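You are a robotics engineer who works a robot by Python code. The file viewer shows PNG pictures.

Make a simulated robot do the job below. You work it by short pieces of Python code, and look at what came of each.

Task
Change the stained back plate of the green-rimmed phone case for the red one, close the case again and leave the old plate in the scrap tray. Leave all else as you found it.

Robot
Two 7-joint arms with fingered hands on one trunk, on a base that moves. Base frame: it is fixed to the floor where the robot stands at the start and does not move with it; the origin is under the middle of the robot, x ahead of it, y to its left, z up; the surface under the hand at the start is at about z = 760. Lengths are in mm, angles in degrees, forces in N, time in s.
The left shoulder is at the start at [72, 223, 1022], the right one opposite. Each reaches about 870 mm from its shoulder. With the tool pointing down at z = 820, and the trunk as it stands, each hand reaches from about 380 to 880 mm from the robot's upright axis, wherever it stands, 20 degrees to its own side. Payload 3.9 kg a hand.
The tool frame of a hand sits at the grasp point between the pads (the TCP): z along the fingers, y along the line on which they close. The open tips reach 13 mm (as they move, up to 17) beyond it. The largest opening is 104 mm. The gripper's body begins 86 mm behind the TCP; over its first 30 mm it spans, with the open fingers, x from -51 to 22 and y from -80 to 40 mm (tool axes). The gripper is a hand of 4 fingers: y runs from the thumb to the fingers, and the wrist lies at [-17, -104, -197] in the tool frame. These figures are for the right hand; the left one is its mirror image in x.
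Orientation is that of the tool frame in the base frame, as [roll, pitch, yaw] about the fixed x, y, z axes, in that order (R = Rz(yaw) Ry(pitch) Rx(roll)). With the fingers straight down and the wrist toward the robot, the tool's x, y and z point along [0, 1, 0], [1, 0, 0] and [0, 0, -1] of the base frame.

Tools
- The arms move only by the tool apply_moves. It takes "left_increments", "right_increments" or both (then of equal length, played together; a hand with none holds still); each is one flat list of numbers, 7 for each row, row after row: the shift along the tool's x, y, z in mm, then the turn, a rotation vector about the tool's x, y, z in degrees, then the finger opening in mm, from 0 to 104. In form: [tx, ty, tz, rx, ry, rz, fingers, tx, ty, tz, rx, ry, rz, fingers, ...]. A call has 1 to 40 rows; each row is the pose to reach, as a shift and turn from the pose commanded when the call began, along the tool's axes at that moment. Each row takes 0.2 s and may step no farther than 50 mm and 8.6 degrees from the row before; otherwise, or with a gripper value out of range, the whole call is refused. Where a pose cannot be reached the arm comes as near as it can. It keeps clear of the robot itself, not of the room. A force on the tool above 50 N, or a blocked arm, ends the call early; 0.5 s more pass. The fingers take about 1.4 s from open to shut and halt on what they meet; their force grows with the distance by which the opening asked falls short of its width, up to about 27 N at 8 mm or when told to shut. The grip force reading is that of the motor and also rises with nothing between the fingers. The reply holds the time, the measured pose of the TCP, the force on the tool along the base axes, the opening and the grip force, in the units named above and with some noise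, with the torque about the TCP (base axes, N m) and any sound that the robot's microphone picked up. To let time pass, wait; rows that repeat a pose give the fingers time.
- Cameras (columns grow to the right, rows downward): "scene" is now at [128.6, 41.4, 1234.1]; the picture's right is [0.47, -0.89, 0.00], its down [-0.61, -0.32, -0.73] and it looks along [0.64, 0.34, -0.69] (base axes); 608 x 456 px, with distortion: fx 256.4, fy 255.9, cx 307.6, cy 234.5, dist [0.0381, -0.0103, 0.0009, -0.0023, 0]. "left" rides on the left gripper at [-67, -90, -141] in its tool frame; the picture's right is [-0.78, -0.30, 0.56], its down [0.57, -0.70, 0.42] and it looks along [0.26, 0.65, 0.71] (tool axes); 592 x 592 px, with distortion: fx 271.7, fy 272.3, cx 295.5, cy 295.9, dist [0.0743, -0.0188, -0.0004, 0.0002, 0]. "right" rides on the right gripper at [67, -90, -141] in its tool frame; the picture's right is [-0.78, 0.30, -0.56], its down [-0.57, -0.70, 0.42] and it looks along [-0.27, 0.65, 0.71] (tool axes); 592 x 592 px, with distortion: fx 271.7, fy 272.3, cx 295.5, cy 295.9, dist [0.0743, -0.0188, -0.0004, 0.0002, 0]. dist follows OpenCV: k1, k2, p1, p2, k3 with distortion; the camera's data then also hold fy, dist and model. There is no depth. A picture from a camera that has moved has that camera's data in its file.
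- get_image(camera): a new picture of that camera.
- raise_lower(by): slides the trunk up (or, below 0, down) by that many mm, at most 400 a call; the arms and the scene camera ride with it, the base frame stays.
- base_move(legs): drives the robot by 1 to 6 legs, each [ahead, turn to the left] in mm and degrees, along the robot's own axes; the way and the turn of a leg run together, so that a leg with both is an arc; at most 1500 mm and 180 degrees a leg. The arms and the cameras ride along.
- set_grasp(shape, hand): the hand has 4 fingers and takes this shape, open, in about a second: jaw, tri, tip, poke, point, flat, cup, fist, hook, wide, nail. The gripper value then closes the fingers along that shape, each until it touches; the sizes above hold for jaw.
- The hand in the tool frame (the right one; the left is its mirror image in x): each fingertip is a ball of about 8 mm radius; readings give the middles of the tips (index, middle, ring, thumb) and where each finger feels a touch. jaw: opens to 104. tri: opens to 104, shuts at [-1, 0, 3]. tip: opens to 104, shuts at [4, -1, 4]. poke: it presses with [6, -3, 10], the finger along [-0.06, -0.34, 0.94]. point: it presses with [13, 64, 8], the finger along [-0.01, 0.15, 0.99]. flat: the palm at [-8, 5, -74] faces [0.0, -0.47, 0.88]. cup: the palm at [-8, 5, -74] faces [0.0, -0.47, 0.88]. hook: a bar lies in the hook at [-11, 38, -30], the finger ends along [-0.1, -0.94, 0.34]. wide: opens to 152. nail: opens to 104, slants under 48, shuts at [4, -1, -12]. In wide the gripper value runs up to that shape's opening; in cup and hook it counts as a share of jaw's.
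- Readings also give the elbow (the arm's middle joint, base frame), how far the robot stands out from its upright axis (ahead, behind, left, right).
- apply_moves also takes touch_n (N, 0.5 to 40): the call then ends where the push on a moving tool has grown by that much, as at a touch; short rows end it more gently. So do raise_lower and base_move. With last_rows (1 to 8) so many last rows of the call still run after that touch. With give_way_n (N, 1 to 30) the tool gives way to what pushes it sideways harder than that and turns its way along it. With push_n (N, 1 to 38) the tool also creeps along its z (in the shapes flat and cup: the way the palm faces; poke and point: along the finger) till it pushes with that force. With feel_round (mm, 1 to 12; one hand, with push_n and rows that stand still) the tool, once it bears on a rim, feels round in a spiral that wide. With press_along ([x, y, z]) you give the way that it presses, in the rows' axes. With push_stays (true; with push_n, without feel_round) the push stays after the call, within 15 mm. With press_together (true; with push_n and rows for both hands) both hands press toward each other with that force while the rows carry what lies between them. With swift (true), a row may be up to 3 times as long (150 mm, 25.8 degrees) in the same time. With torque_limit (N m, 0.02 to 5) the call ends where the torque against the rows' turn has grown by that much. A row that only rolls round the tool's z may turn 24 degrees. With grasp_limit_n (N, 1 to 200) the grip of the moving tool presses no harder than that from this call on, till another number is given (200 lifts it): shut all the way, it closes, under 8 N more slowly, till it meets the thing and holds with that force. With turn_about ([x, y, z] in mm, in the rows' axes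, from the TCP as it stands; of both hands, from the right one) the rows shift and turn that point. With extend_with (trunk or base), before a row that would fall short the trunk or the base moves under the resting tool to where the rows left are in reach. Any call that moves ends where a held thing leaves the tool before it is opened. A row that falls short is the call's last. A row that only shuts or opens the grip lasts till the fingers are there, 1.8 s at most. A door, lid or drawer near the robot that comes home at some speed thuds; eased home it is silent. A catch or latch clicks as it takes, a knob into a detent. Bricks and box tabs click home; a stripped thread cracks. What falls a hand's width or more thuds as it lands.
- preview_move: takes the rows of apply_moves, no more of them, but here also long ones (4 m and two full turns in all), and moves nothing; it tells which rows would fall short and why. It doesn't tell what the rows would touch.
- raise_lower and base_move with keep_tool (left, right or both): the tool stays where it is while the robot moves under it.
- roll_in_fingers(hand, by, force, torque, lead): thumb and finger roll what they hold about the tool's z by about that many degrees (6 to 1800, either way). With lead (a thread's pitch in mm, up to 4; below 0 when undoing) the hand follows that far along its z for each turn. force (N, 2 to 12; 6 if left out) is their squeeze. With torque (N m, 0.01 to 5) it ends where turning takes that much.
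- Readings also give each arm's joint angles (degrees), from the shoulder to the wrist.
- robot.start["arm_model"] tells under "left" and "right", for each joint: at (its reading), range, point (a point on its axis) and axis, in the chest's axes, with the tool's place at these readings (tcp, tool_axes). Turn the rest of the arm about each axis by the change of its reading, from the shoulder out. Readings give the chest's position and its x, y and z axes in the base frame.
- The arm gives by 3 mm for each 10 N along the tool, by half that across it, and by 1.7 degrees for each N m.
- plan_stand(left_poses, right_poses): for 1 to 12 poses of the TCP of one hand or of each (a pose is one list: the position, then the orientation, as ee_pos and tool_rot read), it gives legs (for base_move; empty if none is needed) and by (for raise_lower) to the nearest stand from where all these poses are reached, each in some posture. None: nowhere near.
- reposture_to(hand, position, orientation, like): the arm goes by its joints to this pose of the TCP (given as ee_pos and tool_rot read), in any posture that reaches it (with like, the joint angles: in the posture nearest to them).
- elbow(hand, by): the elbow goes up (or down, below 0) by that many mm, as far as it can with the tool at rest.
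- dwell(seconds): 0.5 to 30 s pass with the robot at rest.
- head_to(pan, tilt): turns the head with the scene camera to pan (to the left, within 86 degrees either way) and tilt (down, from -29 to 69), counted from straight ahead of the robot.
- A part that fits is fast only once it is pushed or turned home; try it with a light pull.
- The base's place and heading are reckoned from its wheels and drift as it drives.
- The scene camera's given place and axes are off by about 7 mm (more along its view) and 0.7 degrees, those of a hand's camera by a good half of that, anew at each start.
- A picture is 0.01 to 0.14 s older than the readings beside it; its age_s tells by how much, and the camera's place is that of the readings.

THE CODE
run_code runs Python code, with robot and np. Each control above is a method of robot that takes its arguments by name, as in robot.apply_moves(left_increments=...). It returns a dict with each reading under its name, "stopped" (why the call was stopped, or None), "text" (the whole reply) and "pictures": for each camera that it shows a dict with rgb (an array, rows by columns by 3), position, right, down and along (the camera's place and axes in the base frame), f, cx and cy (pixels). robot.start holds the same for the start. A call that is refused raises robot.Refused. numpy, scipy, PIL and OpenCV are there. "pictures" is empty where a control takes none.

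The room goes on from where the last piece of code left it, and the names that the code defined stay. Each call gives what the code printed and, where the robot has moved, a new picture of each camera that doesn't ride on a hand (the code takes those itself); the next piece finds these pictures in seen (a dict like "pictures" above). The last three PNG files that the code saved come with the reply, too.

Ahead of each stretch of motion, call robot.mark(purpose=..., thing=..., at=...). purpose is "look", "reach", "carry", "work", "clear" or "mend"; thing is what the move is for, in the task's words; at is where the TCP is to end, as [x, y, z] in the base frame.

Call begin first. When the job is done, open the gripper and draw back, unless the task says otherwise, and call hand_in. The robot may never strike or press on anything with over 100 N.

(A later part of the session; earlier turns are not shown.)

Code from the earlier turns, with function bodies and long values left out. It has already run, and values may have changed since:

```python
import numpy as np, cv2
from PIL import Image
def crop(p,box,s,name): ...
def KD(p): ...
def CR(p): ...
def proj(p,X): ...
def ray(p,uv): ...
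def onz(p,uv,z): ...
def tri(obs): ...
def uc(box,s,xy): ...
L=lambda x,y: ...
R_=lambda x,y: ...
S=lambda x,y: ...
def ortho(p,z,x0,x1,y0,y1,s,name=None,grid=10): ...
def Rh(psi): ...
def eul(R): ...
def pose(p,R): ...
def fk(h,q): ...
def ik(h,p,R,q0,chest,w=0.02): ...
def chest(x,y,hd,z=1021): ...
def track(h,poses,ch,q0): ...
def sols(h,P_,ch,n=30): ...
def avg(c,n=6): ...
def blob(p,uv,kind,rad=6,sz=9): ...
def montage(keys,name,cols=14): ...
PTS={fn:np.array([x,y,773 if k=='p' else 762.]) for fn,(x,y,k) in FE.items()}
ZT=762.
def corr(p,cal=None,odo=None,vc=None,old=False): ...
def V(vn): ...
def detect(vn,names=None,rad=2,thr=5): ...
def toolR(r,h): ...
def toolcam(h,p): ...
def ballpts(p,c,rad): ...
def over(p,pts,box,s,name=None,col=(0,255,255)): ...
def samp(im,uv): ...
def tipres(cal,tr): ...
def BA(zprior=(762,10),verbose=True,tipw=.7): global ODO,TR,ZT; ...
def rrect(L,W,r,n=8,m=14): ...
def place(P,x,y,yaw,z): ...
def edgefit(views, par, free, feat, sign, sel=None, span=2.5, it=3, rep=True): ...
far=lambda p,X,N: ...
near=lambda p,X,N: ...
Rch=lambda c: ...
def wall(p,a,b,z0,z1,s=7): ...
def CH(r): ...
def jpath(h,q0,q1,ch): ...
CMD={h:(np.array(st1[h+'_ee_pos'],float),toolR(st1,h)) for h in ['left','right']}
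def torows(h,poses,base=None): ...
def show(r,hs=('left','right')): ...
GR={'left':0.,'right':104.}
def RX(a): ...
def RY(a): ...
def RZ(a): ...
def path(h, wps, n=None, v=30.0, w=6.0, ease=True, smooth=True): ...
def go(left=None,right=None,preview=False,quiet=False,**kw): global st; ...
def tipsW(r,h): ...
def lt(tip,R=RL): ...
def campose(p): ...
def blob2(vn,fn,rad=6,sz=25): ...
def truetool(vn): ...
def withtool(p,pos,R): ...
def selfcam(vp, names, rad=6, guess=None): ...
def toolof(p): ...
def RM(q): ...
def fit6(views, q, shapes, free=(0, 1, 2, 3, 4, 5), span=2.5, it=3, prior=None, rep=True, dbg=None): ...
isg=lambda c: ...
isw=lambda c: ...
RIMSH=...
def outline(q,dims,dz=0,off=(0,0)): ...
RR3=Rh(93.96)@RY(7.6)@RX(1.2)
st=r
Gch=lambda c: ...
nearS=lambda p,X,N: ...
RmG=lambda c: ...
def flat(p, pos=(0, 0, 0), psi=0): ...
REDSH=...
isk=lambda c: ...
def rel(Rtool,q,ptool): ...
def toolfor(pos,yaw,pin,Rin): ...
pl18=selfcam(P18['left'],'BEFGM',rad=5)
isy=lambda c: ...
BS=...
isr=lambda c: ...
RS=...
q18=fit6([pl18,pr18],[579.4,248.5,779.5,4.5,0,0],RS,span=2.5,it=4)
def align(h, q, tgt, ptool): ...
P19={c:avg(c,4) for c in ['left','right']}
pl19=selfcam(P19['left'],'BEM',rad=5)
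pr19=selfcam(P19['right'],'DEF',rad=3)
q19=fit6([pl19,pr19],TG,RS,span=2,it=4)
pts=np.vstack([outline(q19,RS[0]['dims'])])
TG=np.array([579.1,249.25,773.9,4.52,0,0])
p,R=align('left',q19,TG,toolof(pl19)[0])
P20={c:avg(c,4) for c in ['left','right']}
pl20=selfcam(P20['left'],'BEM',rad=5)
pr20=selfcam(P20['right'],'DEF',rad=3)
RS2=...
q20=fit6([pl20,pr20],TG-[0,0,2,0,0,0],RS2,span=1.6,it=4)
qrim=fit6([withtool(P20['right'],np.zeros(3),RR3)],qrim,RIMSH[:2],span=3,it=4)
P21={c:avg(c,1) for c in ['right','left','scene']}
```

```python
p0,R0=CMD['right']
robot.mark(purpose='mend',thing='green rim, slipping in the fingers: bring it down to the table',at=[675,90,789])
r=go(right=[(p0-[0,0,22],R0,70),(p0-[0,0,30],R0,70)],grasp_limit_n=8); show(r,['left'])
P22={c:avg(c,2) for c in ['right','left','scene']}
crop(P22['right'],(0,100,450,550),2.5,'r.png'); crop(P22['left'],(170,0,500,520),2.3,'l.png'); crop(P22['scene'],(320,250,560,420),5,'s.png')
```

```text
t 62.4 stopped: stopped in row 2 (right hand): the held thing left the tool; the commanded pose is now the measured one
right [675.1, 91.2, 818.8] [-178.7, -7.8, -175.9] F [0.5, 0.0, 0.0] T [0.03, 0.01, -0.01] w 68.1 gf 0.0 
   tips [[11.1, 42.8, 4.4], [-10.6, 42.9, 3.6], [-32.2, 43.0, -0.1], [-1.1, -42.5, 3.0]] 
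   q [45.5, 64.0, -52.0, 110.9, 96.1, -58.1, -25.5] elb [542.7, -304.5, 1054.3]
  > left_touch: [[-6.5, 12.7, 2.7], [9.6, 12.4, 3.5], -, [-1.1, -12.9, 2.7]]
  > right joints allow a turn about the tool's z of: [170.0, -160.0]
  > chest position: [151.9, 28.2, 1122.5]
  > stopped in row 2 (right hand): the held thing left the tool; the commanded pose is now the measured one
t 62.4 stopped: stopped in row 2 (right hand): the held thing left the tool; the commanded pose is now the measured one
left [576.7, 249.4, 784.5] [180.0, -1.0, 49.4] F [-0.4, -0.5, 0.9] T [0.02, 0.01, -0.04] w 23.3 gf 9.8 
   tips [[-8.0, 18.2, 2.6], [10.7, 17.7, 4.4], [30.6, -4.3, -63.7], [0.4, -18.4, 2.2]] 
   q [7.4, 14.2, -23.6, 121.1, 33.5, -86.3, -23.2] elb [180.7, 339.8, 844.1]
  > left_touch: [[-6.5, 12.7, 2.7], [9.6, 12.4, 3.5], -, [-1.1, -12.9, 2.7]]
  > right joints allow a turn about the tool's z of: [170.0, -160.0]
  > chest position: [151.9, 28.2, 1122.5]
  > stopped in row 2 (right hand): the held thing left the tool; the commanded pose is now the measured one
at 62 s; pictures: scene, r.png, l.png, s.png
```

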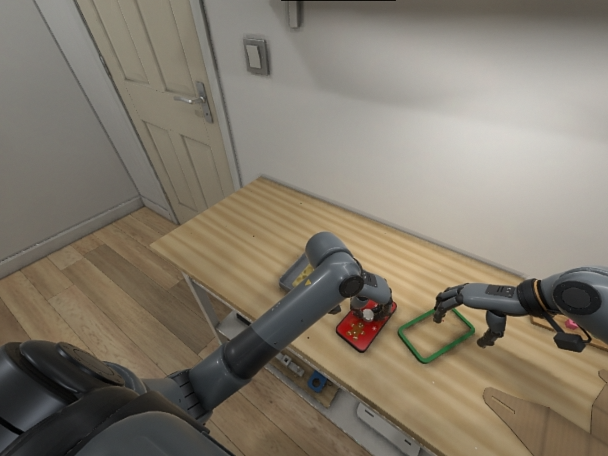

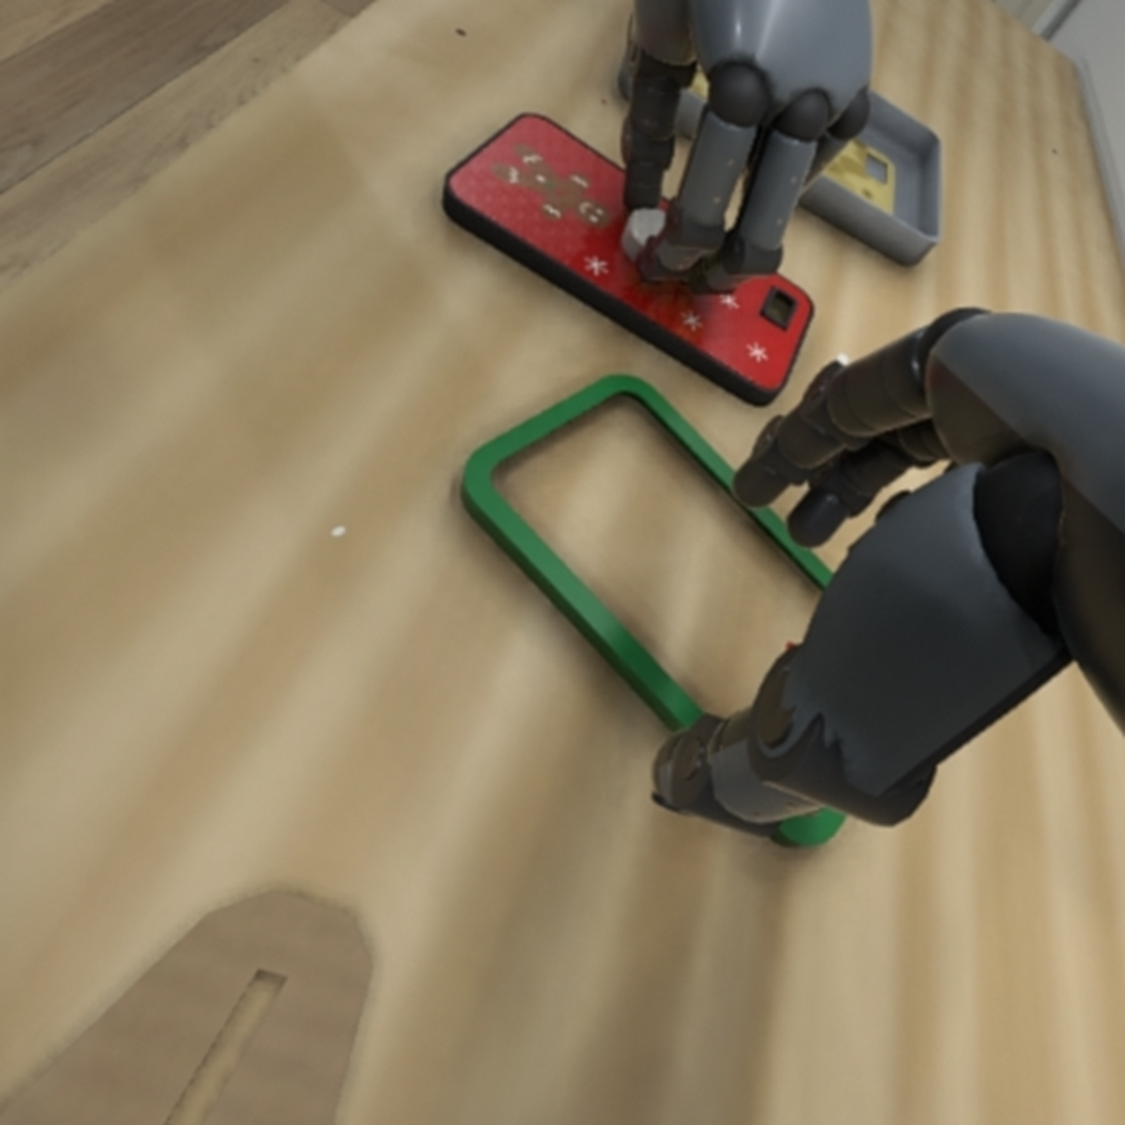

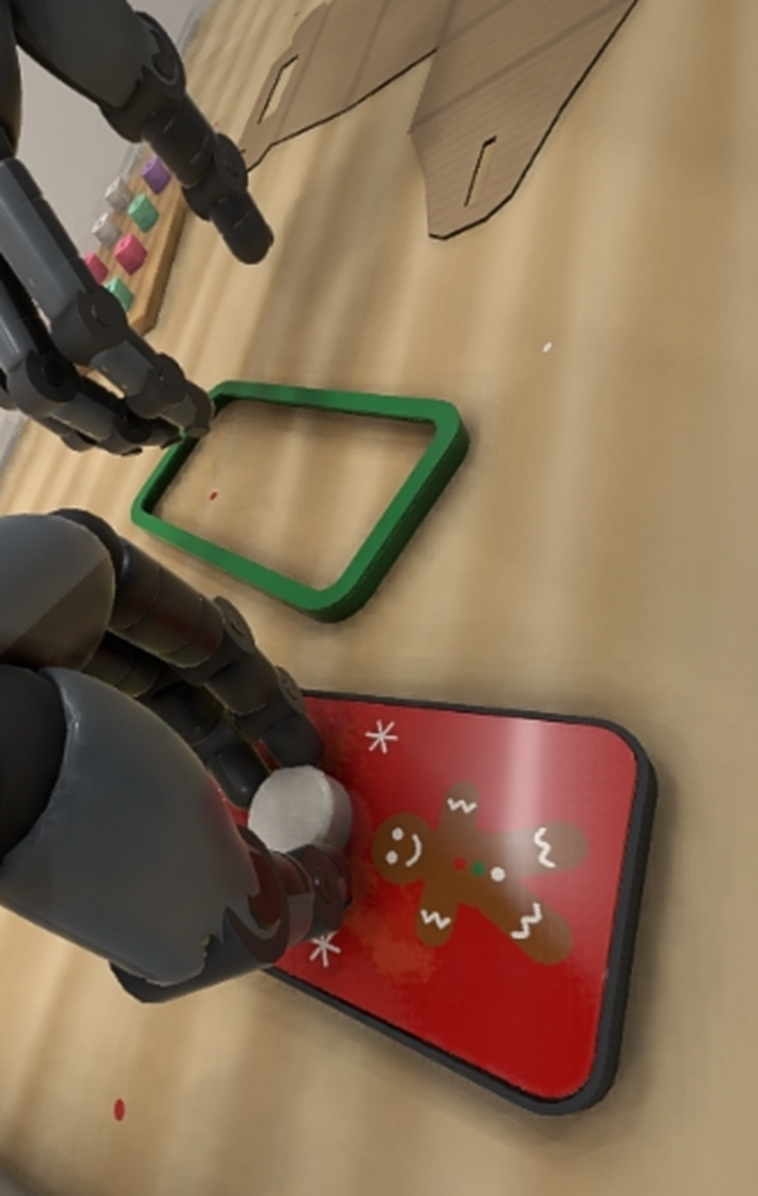

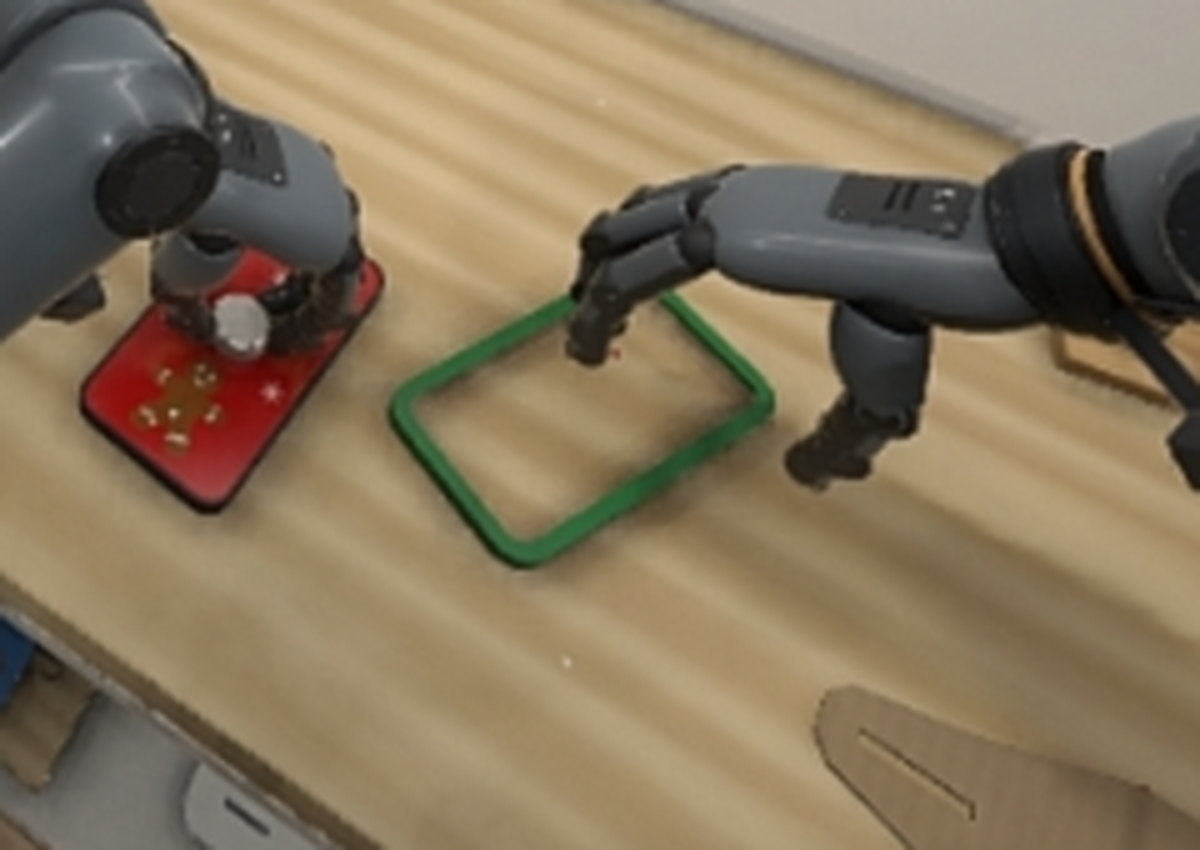

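```python
P22={c:avg(c,4) for c in ['right','left']}
pl22=selfcam(P22['left'],'BEAM',rad=4); pr22=selfcam(P22['right'],'EFJ',rad=3)
im=ortho(pr22,770,570,790,30,220,3,None,20); im2=ortho(pl22,770,570,790,30,220,3,None,20)
Image.fromarray(np.hstack([im,im2])).save('m.png')
print(toolof(pr22)[0],toolof(pl22)[0])
```

```text
selfcam left [-0.64  0.39  1.1  -0.03  0.01 -0.02] [('B', 0.1), ('E', 0.1), ('A', 0.0), ('M', 0.1)]
selfcam right [ 0.52  0.3  -0.19 -0.03  0.   -0.07] [('E', 0.0), ('F', 0.0), ('J', 0.1)]
[674.85  90.08 819.19] [575.9  249.69 784.17]
at 62 s; pictures: m.png
```

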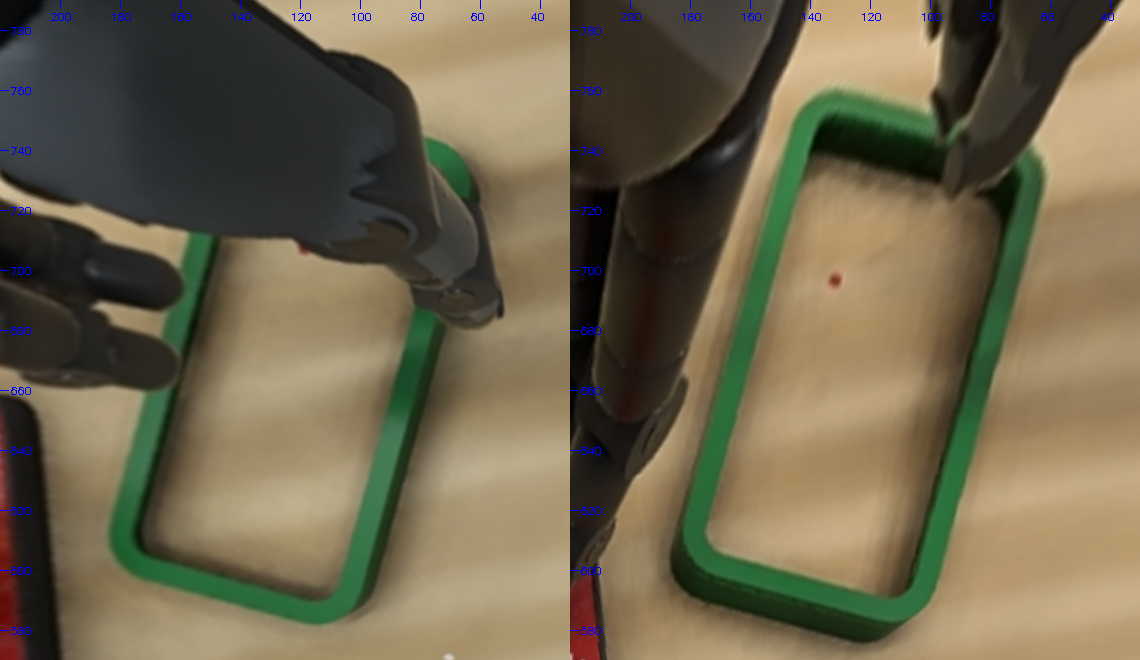

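```python
qt=fit6([pl22,pr22],[671.5,123,770,-14.7,0,0],RIMSH[:2],free=(0,1,2,3),span=3,it=4)
sb=dict(RIMSH[2]); sb['dz']=0
qt_b=fit6([pl22,pr22],qt-[0,0,9,0,0,0],[sb],free=(2,),span=2)
print(ZT,PTS['B'],PTS['E'])
Rg=Rh(90+qt[3])@RY(5)@RX(.3)
g2=np.r_[place([[-2,0]],qt[0],qt[1],qt[3],0)[0][:2],778]
CMD['right']=(toolof(pr22)[0],RR3); GR['right']=70
CMD['left']=(toolof(pl22)[0],CMD['left'][1])
p0,R0=CMD['left']
lp_=[(p0+[0,0,.5],R0,36),(p0+[0,0,2],R0,40),(p0+[0,0,9],R0,40)]
sv=CMD['left']; CMD['left']=(lp_[-1][0],R0); GR['left']=40
lp_+=path('left',[(p0+[-4,8,32],R0,40),(np.array([520,395,850.]),Rh(-45),40)],n=9); CMD['left']=sv
rp_=path('right',[(g2+[0,0,22],Rg,102),(g2,Rg,98)],n=8); rp_=[(CMD['right'][0],RR3,70)]*3+rp_+[rp_[-1]]
go(lp_,rp_,preview=True);
```

```text
fit6 [670.08 123.03 770.93 -15.33   0.     0.  ] n 97 med 0.09 sd [0.04 0.04 0.04 0.06]
fit6 [670.08 123.03 761.11 -15.33   0.     0.  ] n 34 med 0.05 sd [0.05]
760.8818226874671 [710.71 124.34 760.9 ] [568.1   73.97 760.81]
every row is in reach
left fingertips at the last pose, as now bent (base frame): [[528.0, 377.0, 847.0], [541.0, 391.0, 846.0], [539.0, 420.0, 914.0], [508.0, 408.0, 848.0]]
right fingertips at the last pose, as now bent (base frame): [[670.0, 169.0, 774.0], [691.0, 164.0, 772.0], [712.0, 158.0, 774.0], [658.0, 84.0, 775.0]]
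at 62 s; pictures: scene
```

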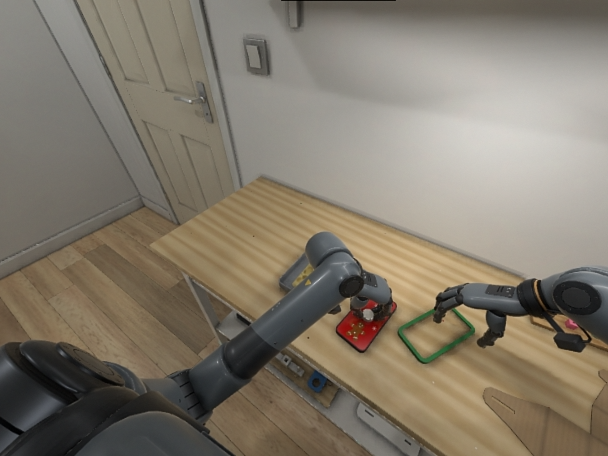

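```python
robot.mark(purpose='mend',thing='green rim, to pick it up again (the left hand lets go of the red plate)',at=[float(g2[0]),float(g2[1]),773])
r=go(lp_,rp_); print(tipsW(r,'right'))
P23={c:avg(c,4) for c in ['right','left']}
pl23=selfcam(P23['left'],'BEAMDGF',rad=4); pr23=selfcam(P23['right'],'EFBDAG',rad=3)
qt=fit6([pl23,pr23],qt,RIMSH[:2],free=(0,1,2,3),span=3,it=4)
a,b=toolof(pr23); print(a,eul(b)); print((np.array(st['right_fingertips'])@b.T+a-qt[:3])@RM(qt))
q23=fit6([pl23,pr23],q20,RS2,span=1.6,it=4)
crop(P23['right'],(90,130,420,500),3,'r.png'); crop(P23['left'],(200,100,500,420),3.5,'l.png')
```

```text
t 66.0 stopped: None
left [520.9, 396.2, 849.2] [179.8, 0.3, 44.8] F [0.0, -0.1, 0.6] T [0.01, 0.02, -0.03] w 39.3 gf 0.0 
   tips [[-10.0, 28.7, 4.1], [10.9, 28.4, 4.2], [29.9, -6.8, -54.0], [0.0, -28.0, 3.5]] 
   q [7.9, 28.0, 1.7, 125.0, 61.8, -99.2, -33.9] elb [161.8, 413.4, 875.0]
right [669.0, 125.3, 776.8] [-179.8, -5.2, 164.7] F [1.0, -0.4, -0.5] T [0.0, 0.01, -0.02] w 95.3 gf 0.1 
   tips [[11.7, 57.4, 3.0], [-10.8, 57.4, 3.9], [-35.0, 57.3, 0.0], [0.2, -56.2, 2.8]] 
   q [40.3, 60.5, -58.6, 115.9, 65.8, -46.1, 7.3] elb [529.1, -301.5, 1023.5]
  > left joints allow a turn about the tool's z of: [170.0, -130.0]
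  > right joints allow a turn about the tool's z of: [150.0, -180.0]
  > chest position: [151.9, 27.7, 1123.1]
[[672.62 183.81 774.67]
 [694.16 177.91 771.74]
 [717.72 171.38 773.43]
 [653.75  71.2  774.23]]
selfcam left [ 0.13  0.73 -0.88  0.03 -0.   -0.  ] [('B', 4.8), ('E', 0.1), ('M', 0.0), ('D', 10.1), ('G', 0.0), ('F', 0.1)]
selfcam right [-0.26 -0.06  0.56 -0.    0.04 -0.06] [('E', 0.1), ('F', 0.1), ('D', 0.3), ('A', 0.1), ('G', 0.1)]
fit6 [669.98 123.05 770.81 -15.3    0.     0.  ] n 90 med 0.13 sd [0.05 0.05 0.05 0.06]
[668.39 124.94 776.91] [-179.99   -5.23  164.81]
[[-14.07  58.79   4.17]
 [  8.26  58.83   1.22]
 [ 32.71  58.78   2.89]
 [ -2.38 -54.79   3.34]]
fit6 [577.93 249.42 771.7    5.85   0.18   0.09] n 296 med 0.13 sd [0.02 0.03 0.02 0.04 0.02 0.04]
at 66 s; pictures: scene, r.png, l.png
```

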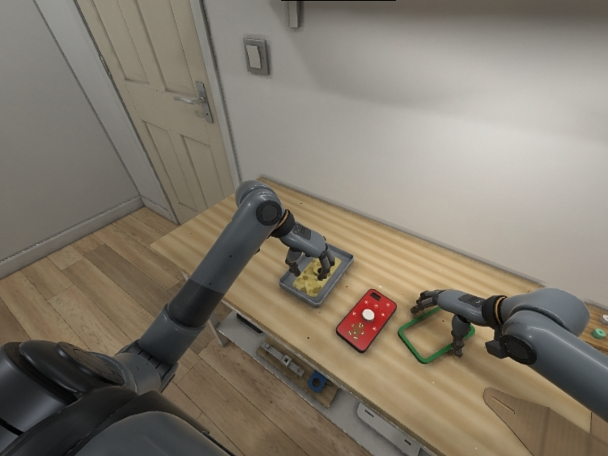

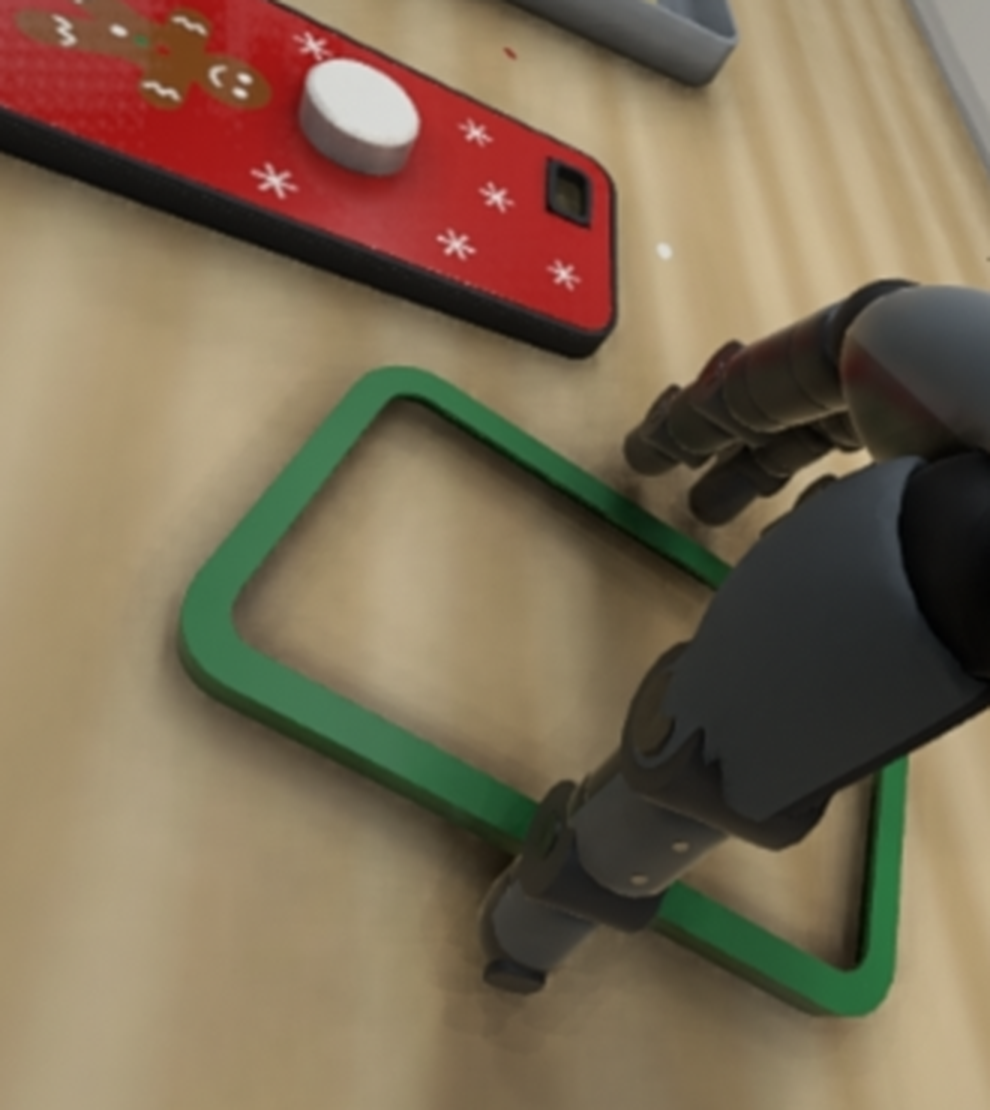

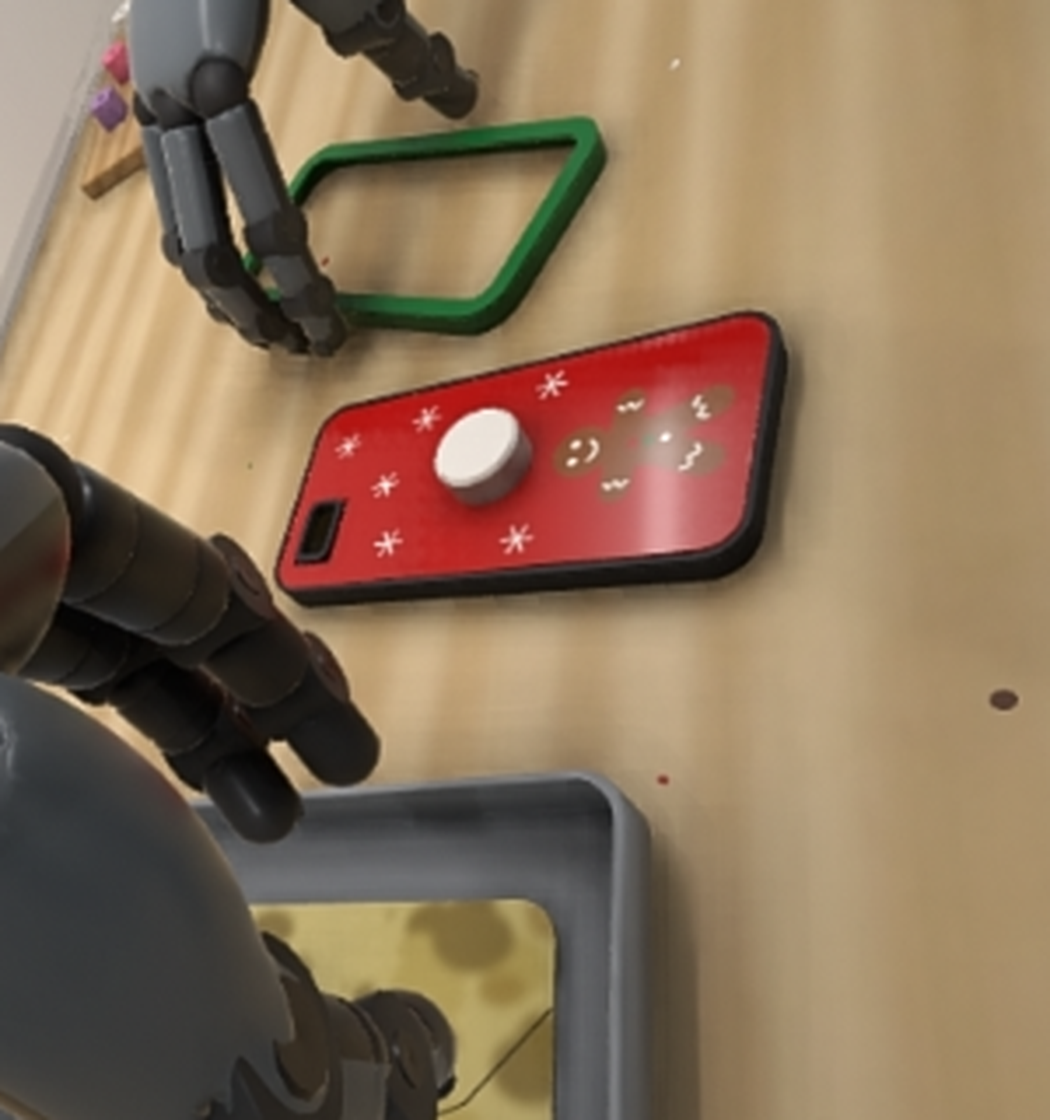

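```python
CMD['right']=(a,Rg)
Rg=Rh(90+qt[3])@RY(5.3)@RX(.3)
g2=np.r_[place([[-2.3,0]],qt[0],qt[1],qt[3],0)[0][:2],771.7]
robot.mark(purpose='mend',thing='green rim, to pick it up again',at=[float(v) for v in g2])
r=go(right=[(g2+[0,0,2],Rg,93),(g2,Rg,92),(g2,Rg,70),(g2,Rg,70)],grasp_limit_n=12)
P24={c:avg(c,3) for c in ['right','left']}
pl24=selfcam(P24['left'],'EMGF',rad=4); pr24=selfcam(P24['right'],'EFDAG',rad=3)
qt=fit6([pl24,pr24],qt,RIMSH[:2],span=3,it=4)
a,b=toolof(pr24); print(a,eul(b)); print((np.array(st['right_fingertips'])@b.T+a-qt[:3])@RM(qt))
crop(P24['right'],(90,130,420,500),3,'r.png'); crop(P24['left'],(230,90,400,220),6,'l.png')
```

```text
t 67.7 stopped: None
right [671.2, 124.7, 774.9] [-179.9, -5.2, 164.9] F [-1.0, 0.9, 2.8] T [0.12, -0.05, 0.03] w 88.7 gf 9.2 
   tips [[11.9, 53.1, 5.3], [-10.7, 45.6, 2.6], [-33.9, 45.7, 0.4], [-0.6, -54.9, 1.9]] 
   q [40.0, 60.4, -58.8, 115.5, 65.6, -45.7, 6.8] elb [533.1, -301.0, 1024.0]
  > left_mean force: [-0.07, -0.35, -0.2]
  > right_mean force: [0.62, 1.31, 3.0]
  > right_touch: [-, [-14.7, 45.5, 11.6], -, [-0.1, -47.5, 4.4]]
  > right joints allow a turn about the tool's z of: [150.0, -180.0]
  > chest position: [151.6, 27.8, 1123.1]
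selfcam left [ 0.37  0.49 -0.74  0.04  0.   -0.01] [('E', 0.2), ('M', 0.1), ('G', 0.1), ('F', 0.1)]
selfcam right [ 0.1  -0.94  0.28 -0.02  0.   -0.01] [('E', 0.0), ('F', 0.1), ('D', 0.2), ('A', 0.1), ('G', 0.1)]
fit6 [669.32 120.13 770.78 -15.91   0.12  -0.14] n 88 med 0.06 sd [0.04 0.04 0.05 0.05 0.04 0.08]
[669.05 124.02 773.56] [179.96  -5.19 164.92]
[[-14.42  56.6   -1.28]
 [  8.44  49.42  -0.61]
 [ 31.74  49.86  -0.47]
 [ -0.11 -51.22   0.67]]
at 68 s; pictures: scene, r.png, l.png
```

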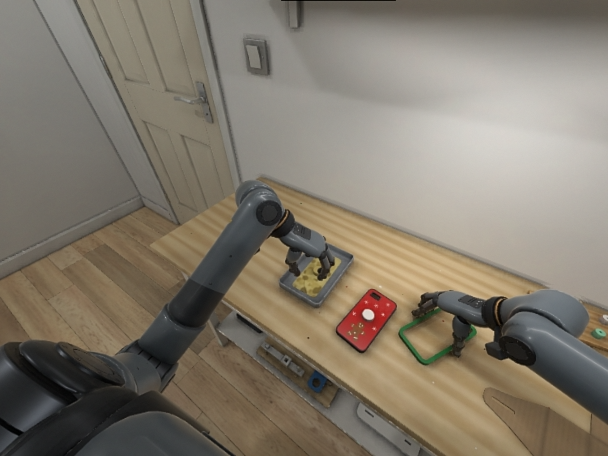

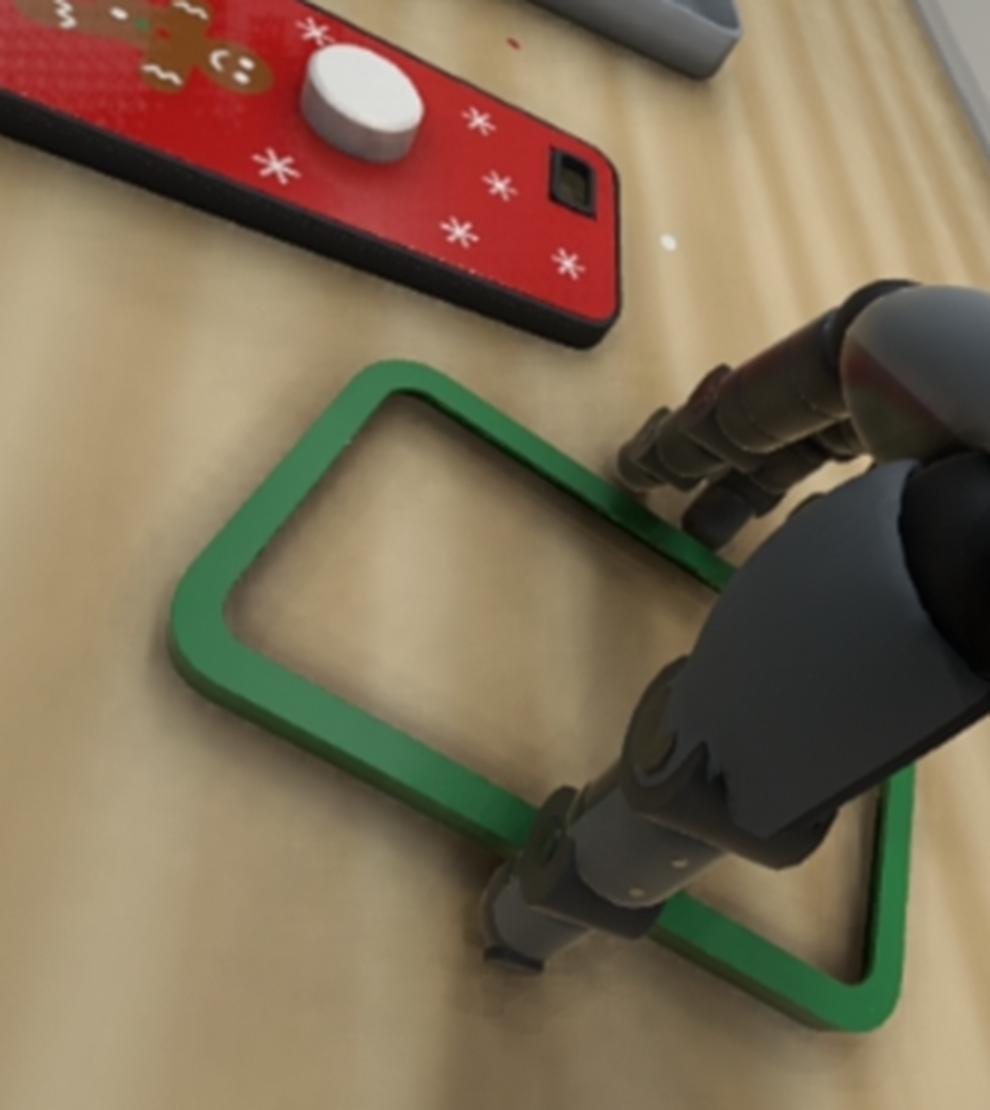

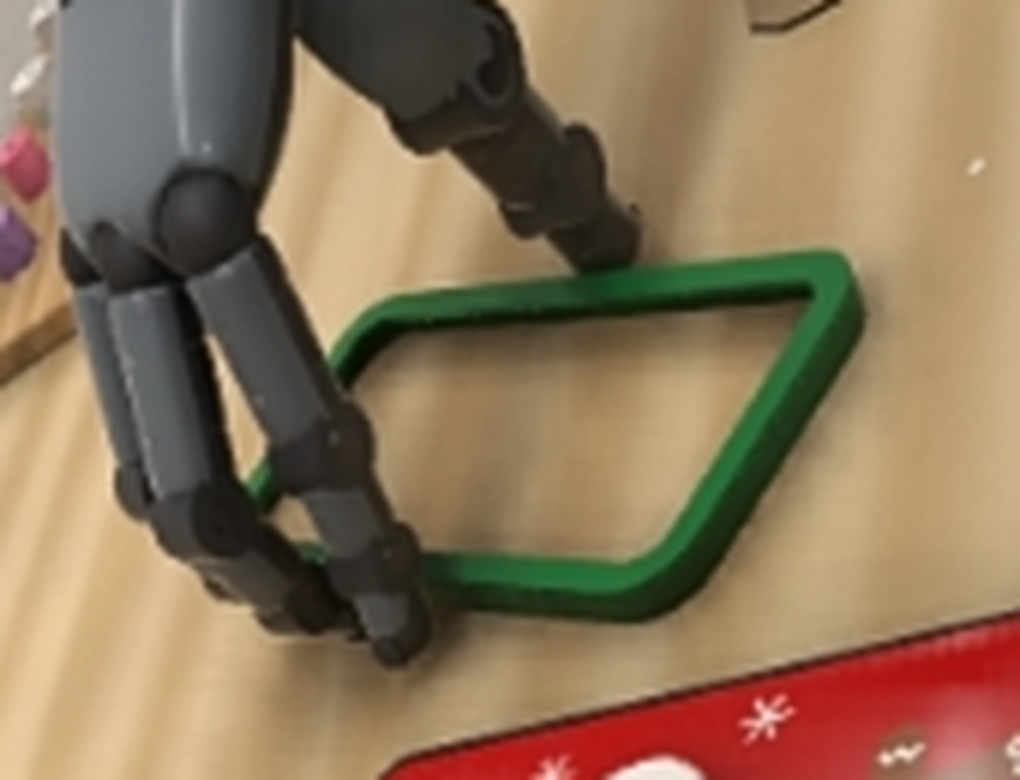

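```python
p0,R0=CMD['right']
Rg=R0@RY(-.6)@RX(-1.2); yv=R0[:,1]*np.array([1,1,0])
g2=p0+np.array([0,0,-.1])-2.5*yv
r=go(right=[(g2,Rg,70)]*5)
P24={c:avg(c,3) for c in ['right','left']}
pl24=selfcam(P24['left'],'EMGF',rad=4); pr24=selfcam(P24['right'],'EFDAG',rad=3)
qt=fit6([pl24,pr24],qt,RIMSH[:2],span=3,it=4)
a,b=toolof(pr24); print(a,eul(b)); print((np.array(st['right_fingertips'])@b.T+a-qt[:3])@RM(qt))
crop(P24['right'],(200,230,400,480),4,'r.png'); crop(P24['left'],(230,90,400,220),6,'l.png')
```

```text
t 68.8 stopped: None
right [668.5, 121.3, 773.5] [179.0, -5.0, 165.0] F [0.1, 1.0, 3.3] T [-0.12, 0.01, -0.02] w 89.4 gf 12.2 
   tips [[10.7, 49.0, 6.1], [-10.4, 47.6, 4.0], [-33.9, 45.7, 0.4], [1.5, -50.6, 4.1]] 
   q [39.0, 61.4, -58.4, 116.4, 65.5, -44.4, 6.4] elb [528.5, -308.5, 1025.6]
  > left_mean force: [0.01, -0.12, -0.1]
  > right_mean force: [0.13, 0.7, 3.52]
  > right_touch: [[10.8, 41.6, 6.5], [-11.0, 40.8, 3.7], [-33.6, 41.5, 0.9], [0.4, -45.1, 3.8]]
  > right joints allow a turn about the tool's z of: [110.0, -180.0]
  > chest position: [151.5, 27.8, 1123.1]
selfcam left [ 0.38  0.5  -0.76  0.05  0.   -0.03] [('E', 0.1), ('M', 0.1), ('G', 0.0), ('F', 0.1)]
selfcam right [-0.67  0.04  0.59  0.02  0.13  0.09] [('E', 0.1), ('F', 0.2), ('D', 0.3), ('A', 0.2), ('G', 0.1)]
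fit6 [668.82 118.93 771.24 -17.45  -0.07   0.11] n 87 med 0.05 sd [0.05 0.05 0.05 0.06 0.04 0.09]
[667.97 120.45 774.03] [179.04  -4.97 165.03]
[[-14.5   49.75  -1.61]
 [  6.74  49.24  -1.4 ]
 [ 30.53  48.32   0.09]
 [ -0.99 -49.37  -1.91]]
at 69 s; pictures: scene, r.png, l.png
```

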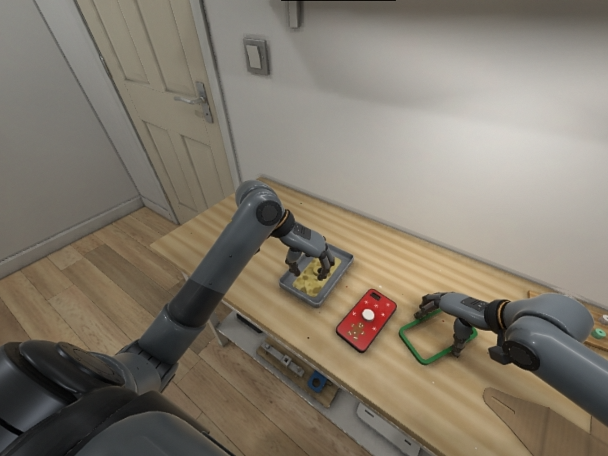

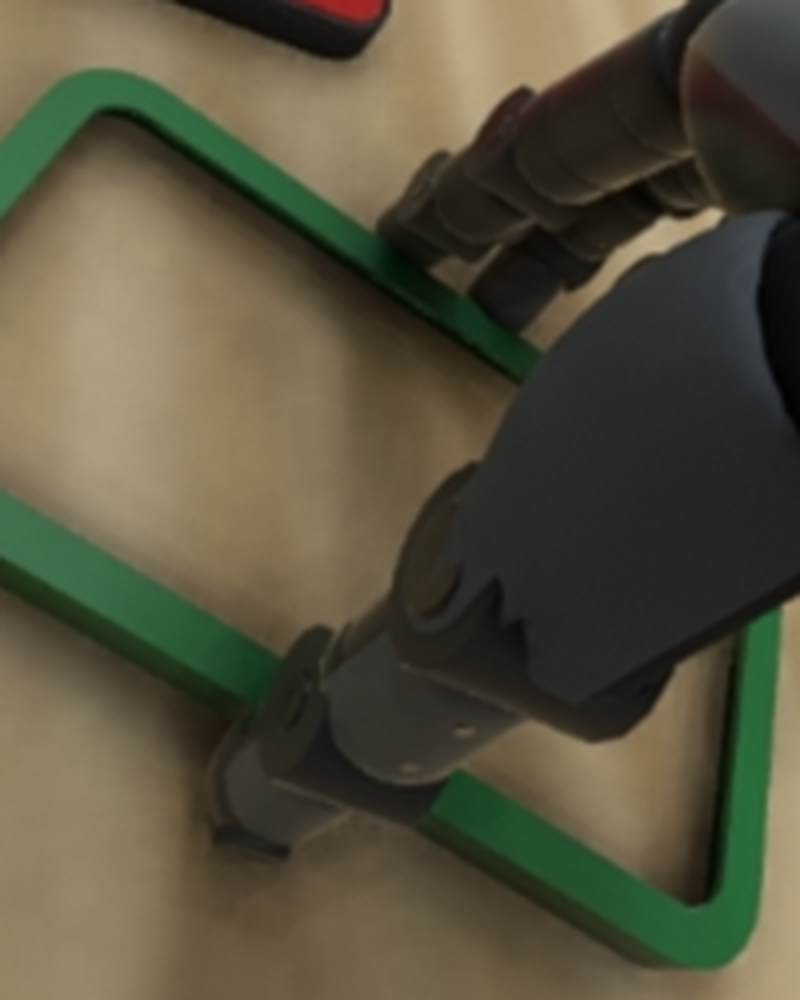

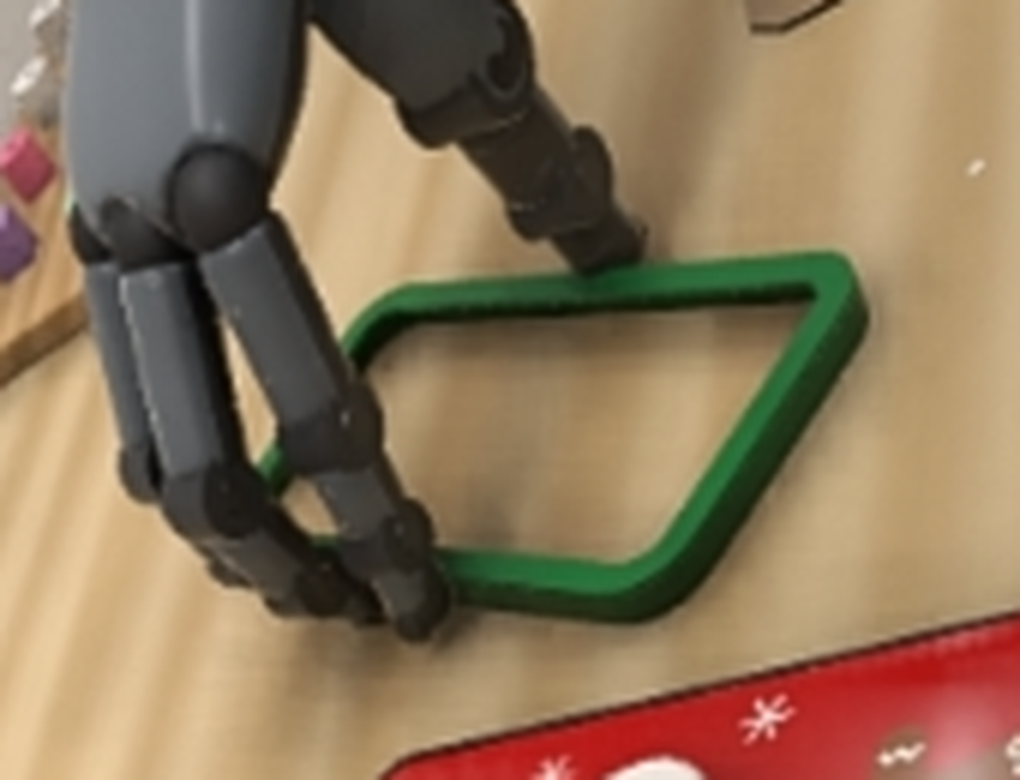

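```python
robot.mark(purpose='carry',thing='green rim, back onto the phone case',at=[577,249,777])
r=go(right=[(g2+[0,0,z],Rg,70) for z in [3,8,14]])
P25={c:avg(c,3) for c in ['right','left']}
pl25=selfcam(P25['left'],'EMGF',rad=4); pr25=selfcam(P25['right'],'EFDAG',rad=3)
q25=fit6([pl25,pr25],qt+[0,0,12,0,0,0],RIMSH[:2],span=3.5,it=5)
a,b=toolof(pr25); print(a,eul(b)); print((np.array(st['right_fingertips'])@b.T+a-q25[:3])@RM(q25))
BS3=[dict(dims=(159.8,80,12.6),dz=0,feat=Rch,sign=-1,sel=far,chk=lambda i,o:(i[...,1]<70)&isw(o)&(o[...,1]>90),m=24),BS[0]]
qb=fit6([pl23,pr23],[578,249.5,771.8,5.5,0,0],BS3,free=(0,1,3),span=1.6)
qb=fit6([pl25,pr25],qb,BS3,free=(0,1,3),span=1.6)
over(pr25,np.vstack([outline(q25,RIMSH[0]['dims']),outline(qb,BS3[0]['dims']),outline(qb,BS3[0]['dims'],-10.8)]),(60,100,420,500),3,'r.png'); crop(P25['left'],(230,90,400,220),6,'l.png')
```

```text
t 69.7 stopped: None
right [668.2, 120.8, 785.7] [178.9, -5.0, 165.0] F [-0.5, 1.2, 0.1] T [0.02, -0.02, -0.01] w 89.2 gf 12.4 
   tips [[11.0, 47.9, 6.0], [-10.4, 47.6, 4.0], [-34.0, 46.1, 0.7], [-0.4, -51.2, 4.2]] 
   q [39.5, 62.3, -57.5, 117.8, 66.3, -45.3, 7.0] elb [531.2, -308.9, 1029.3]
  > right_touch: [[11.5, 42.6, 5.2], [-11.1, 40.5, 4.3], [-33.2, 39.9, 1.6], [-0.5, -45.1, 5.4]]
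  > right joints allow a turn about the tool's z of: [150.0, -180.0]
  > chest position: [151.8, 27.7, 1123.1]
selfcam left [ 0.31  0.54 -0.83  0.04  0.   -0.01] [('E', 0.1), ('M', 0.0), ('G', 0.0), ('F', 0.1)]
selfcam right [ 0.06 -0.89  0.06 -0.01  0.02  0.01] [('E', 0.0), ('F', 0.1), ('D', 0.2), ('A', 0.1), ('G', 0.1)]
fit6 [667.59 118.21 781.33 -17.49   0.83   1.22] n 93 med 0.09 sd [0.05 0.05 0.05 0.06 0.03 0.08]
[666.93 120.3  785.35] [179.02  -5.07 165.01]
[[-14.75  49.23  -1.43]
 [  6.74  49.85  -1.04]
 [ 30.56  49.36   0.49]
 [  0.95 -49.29  -0.01]]
fit6 [578.07 249.56 771.8    5.37   0.     0.  ] n 231 med 0.10 sd [0.02 0.03 0.04]
fit6 [578.09 249.61 771.8    5.34   0.     0.  ] n 230 med 0.12 sd [0.02 0.03 0.04]
at 70 s; pictures: scene, r.png, l.png
```

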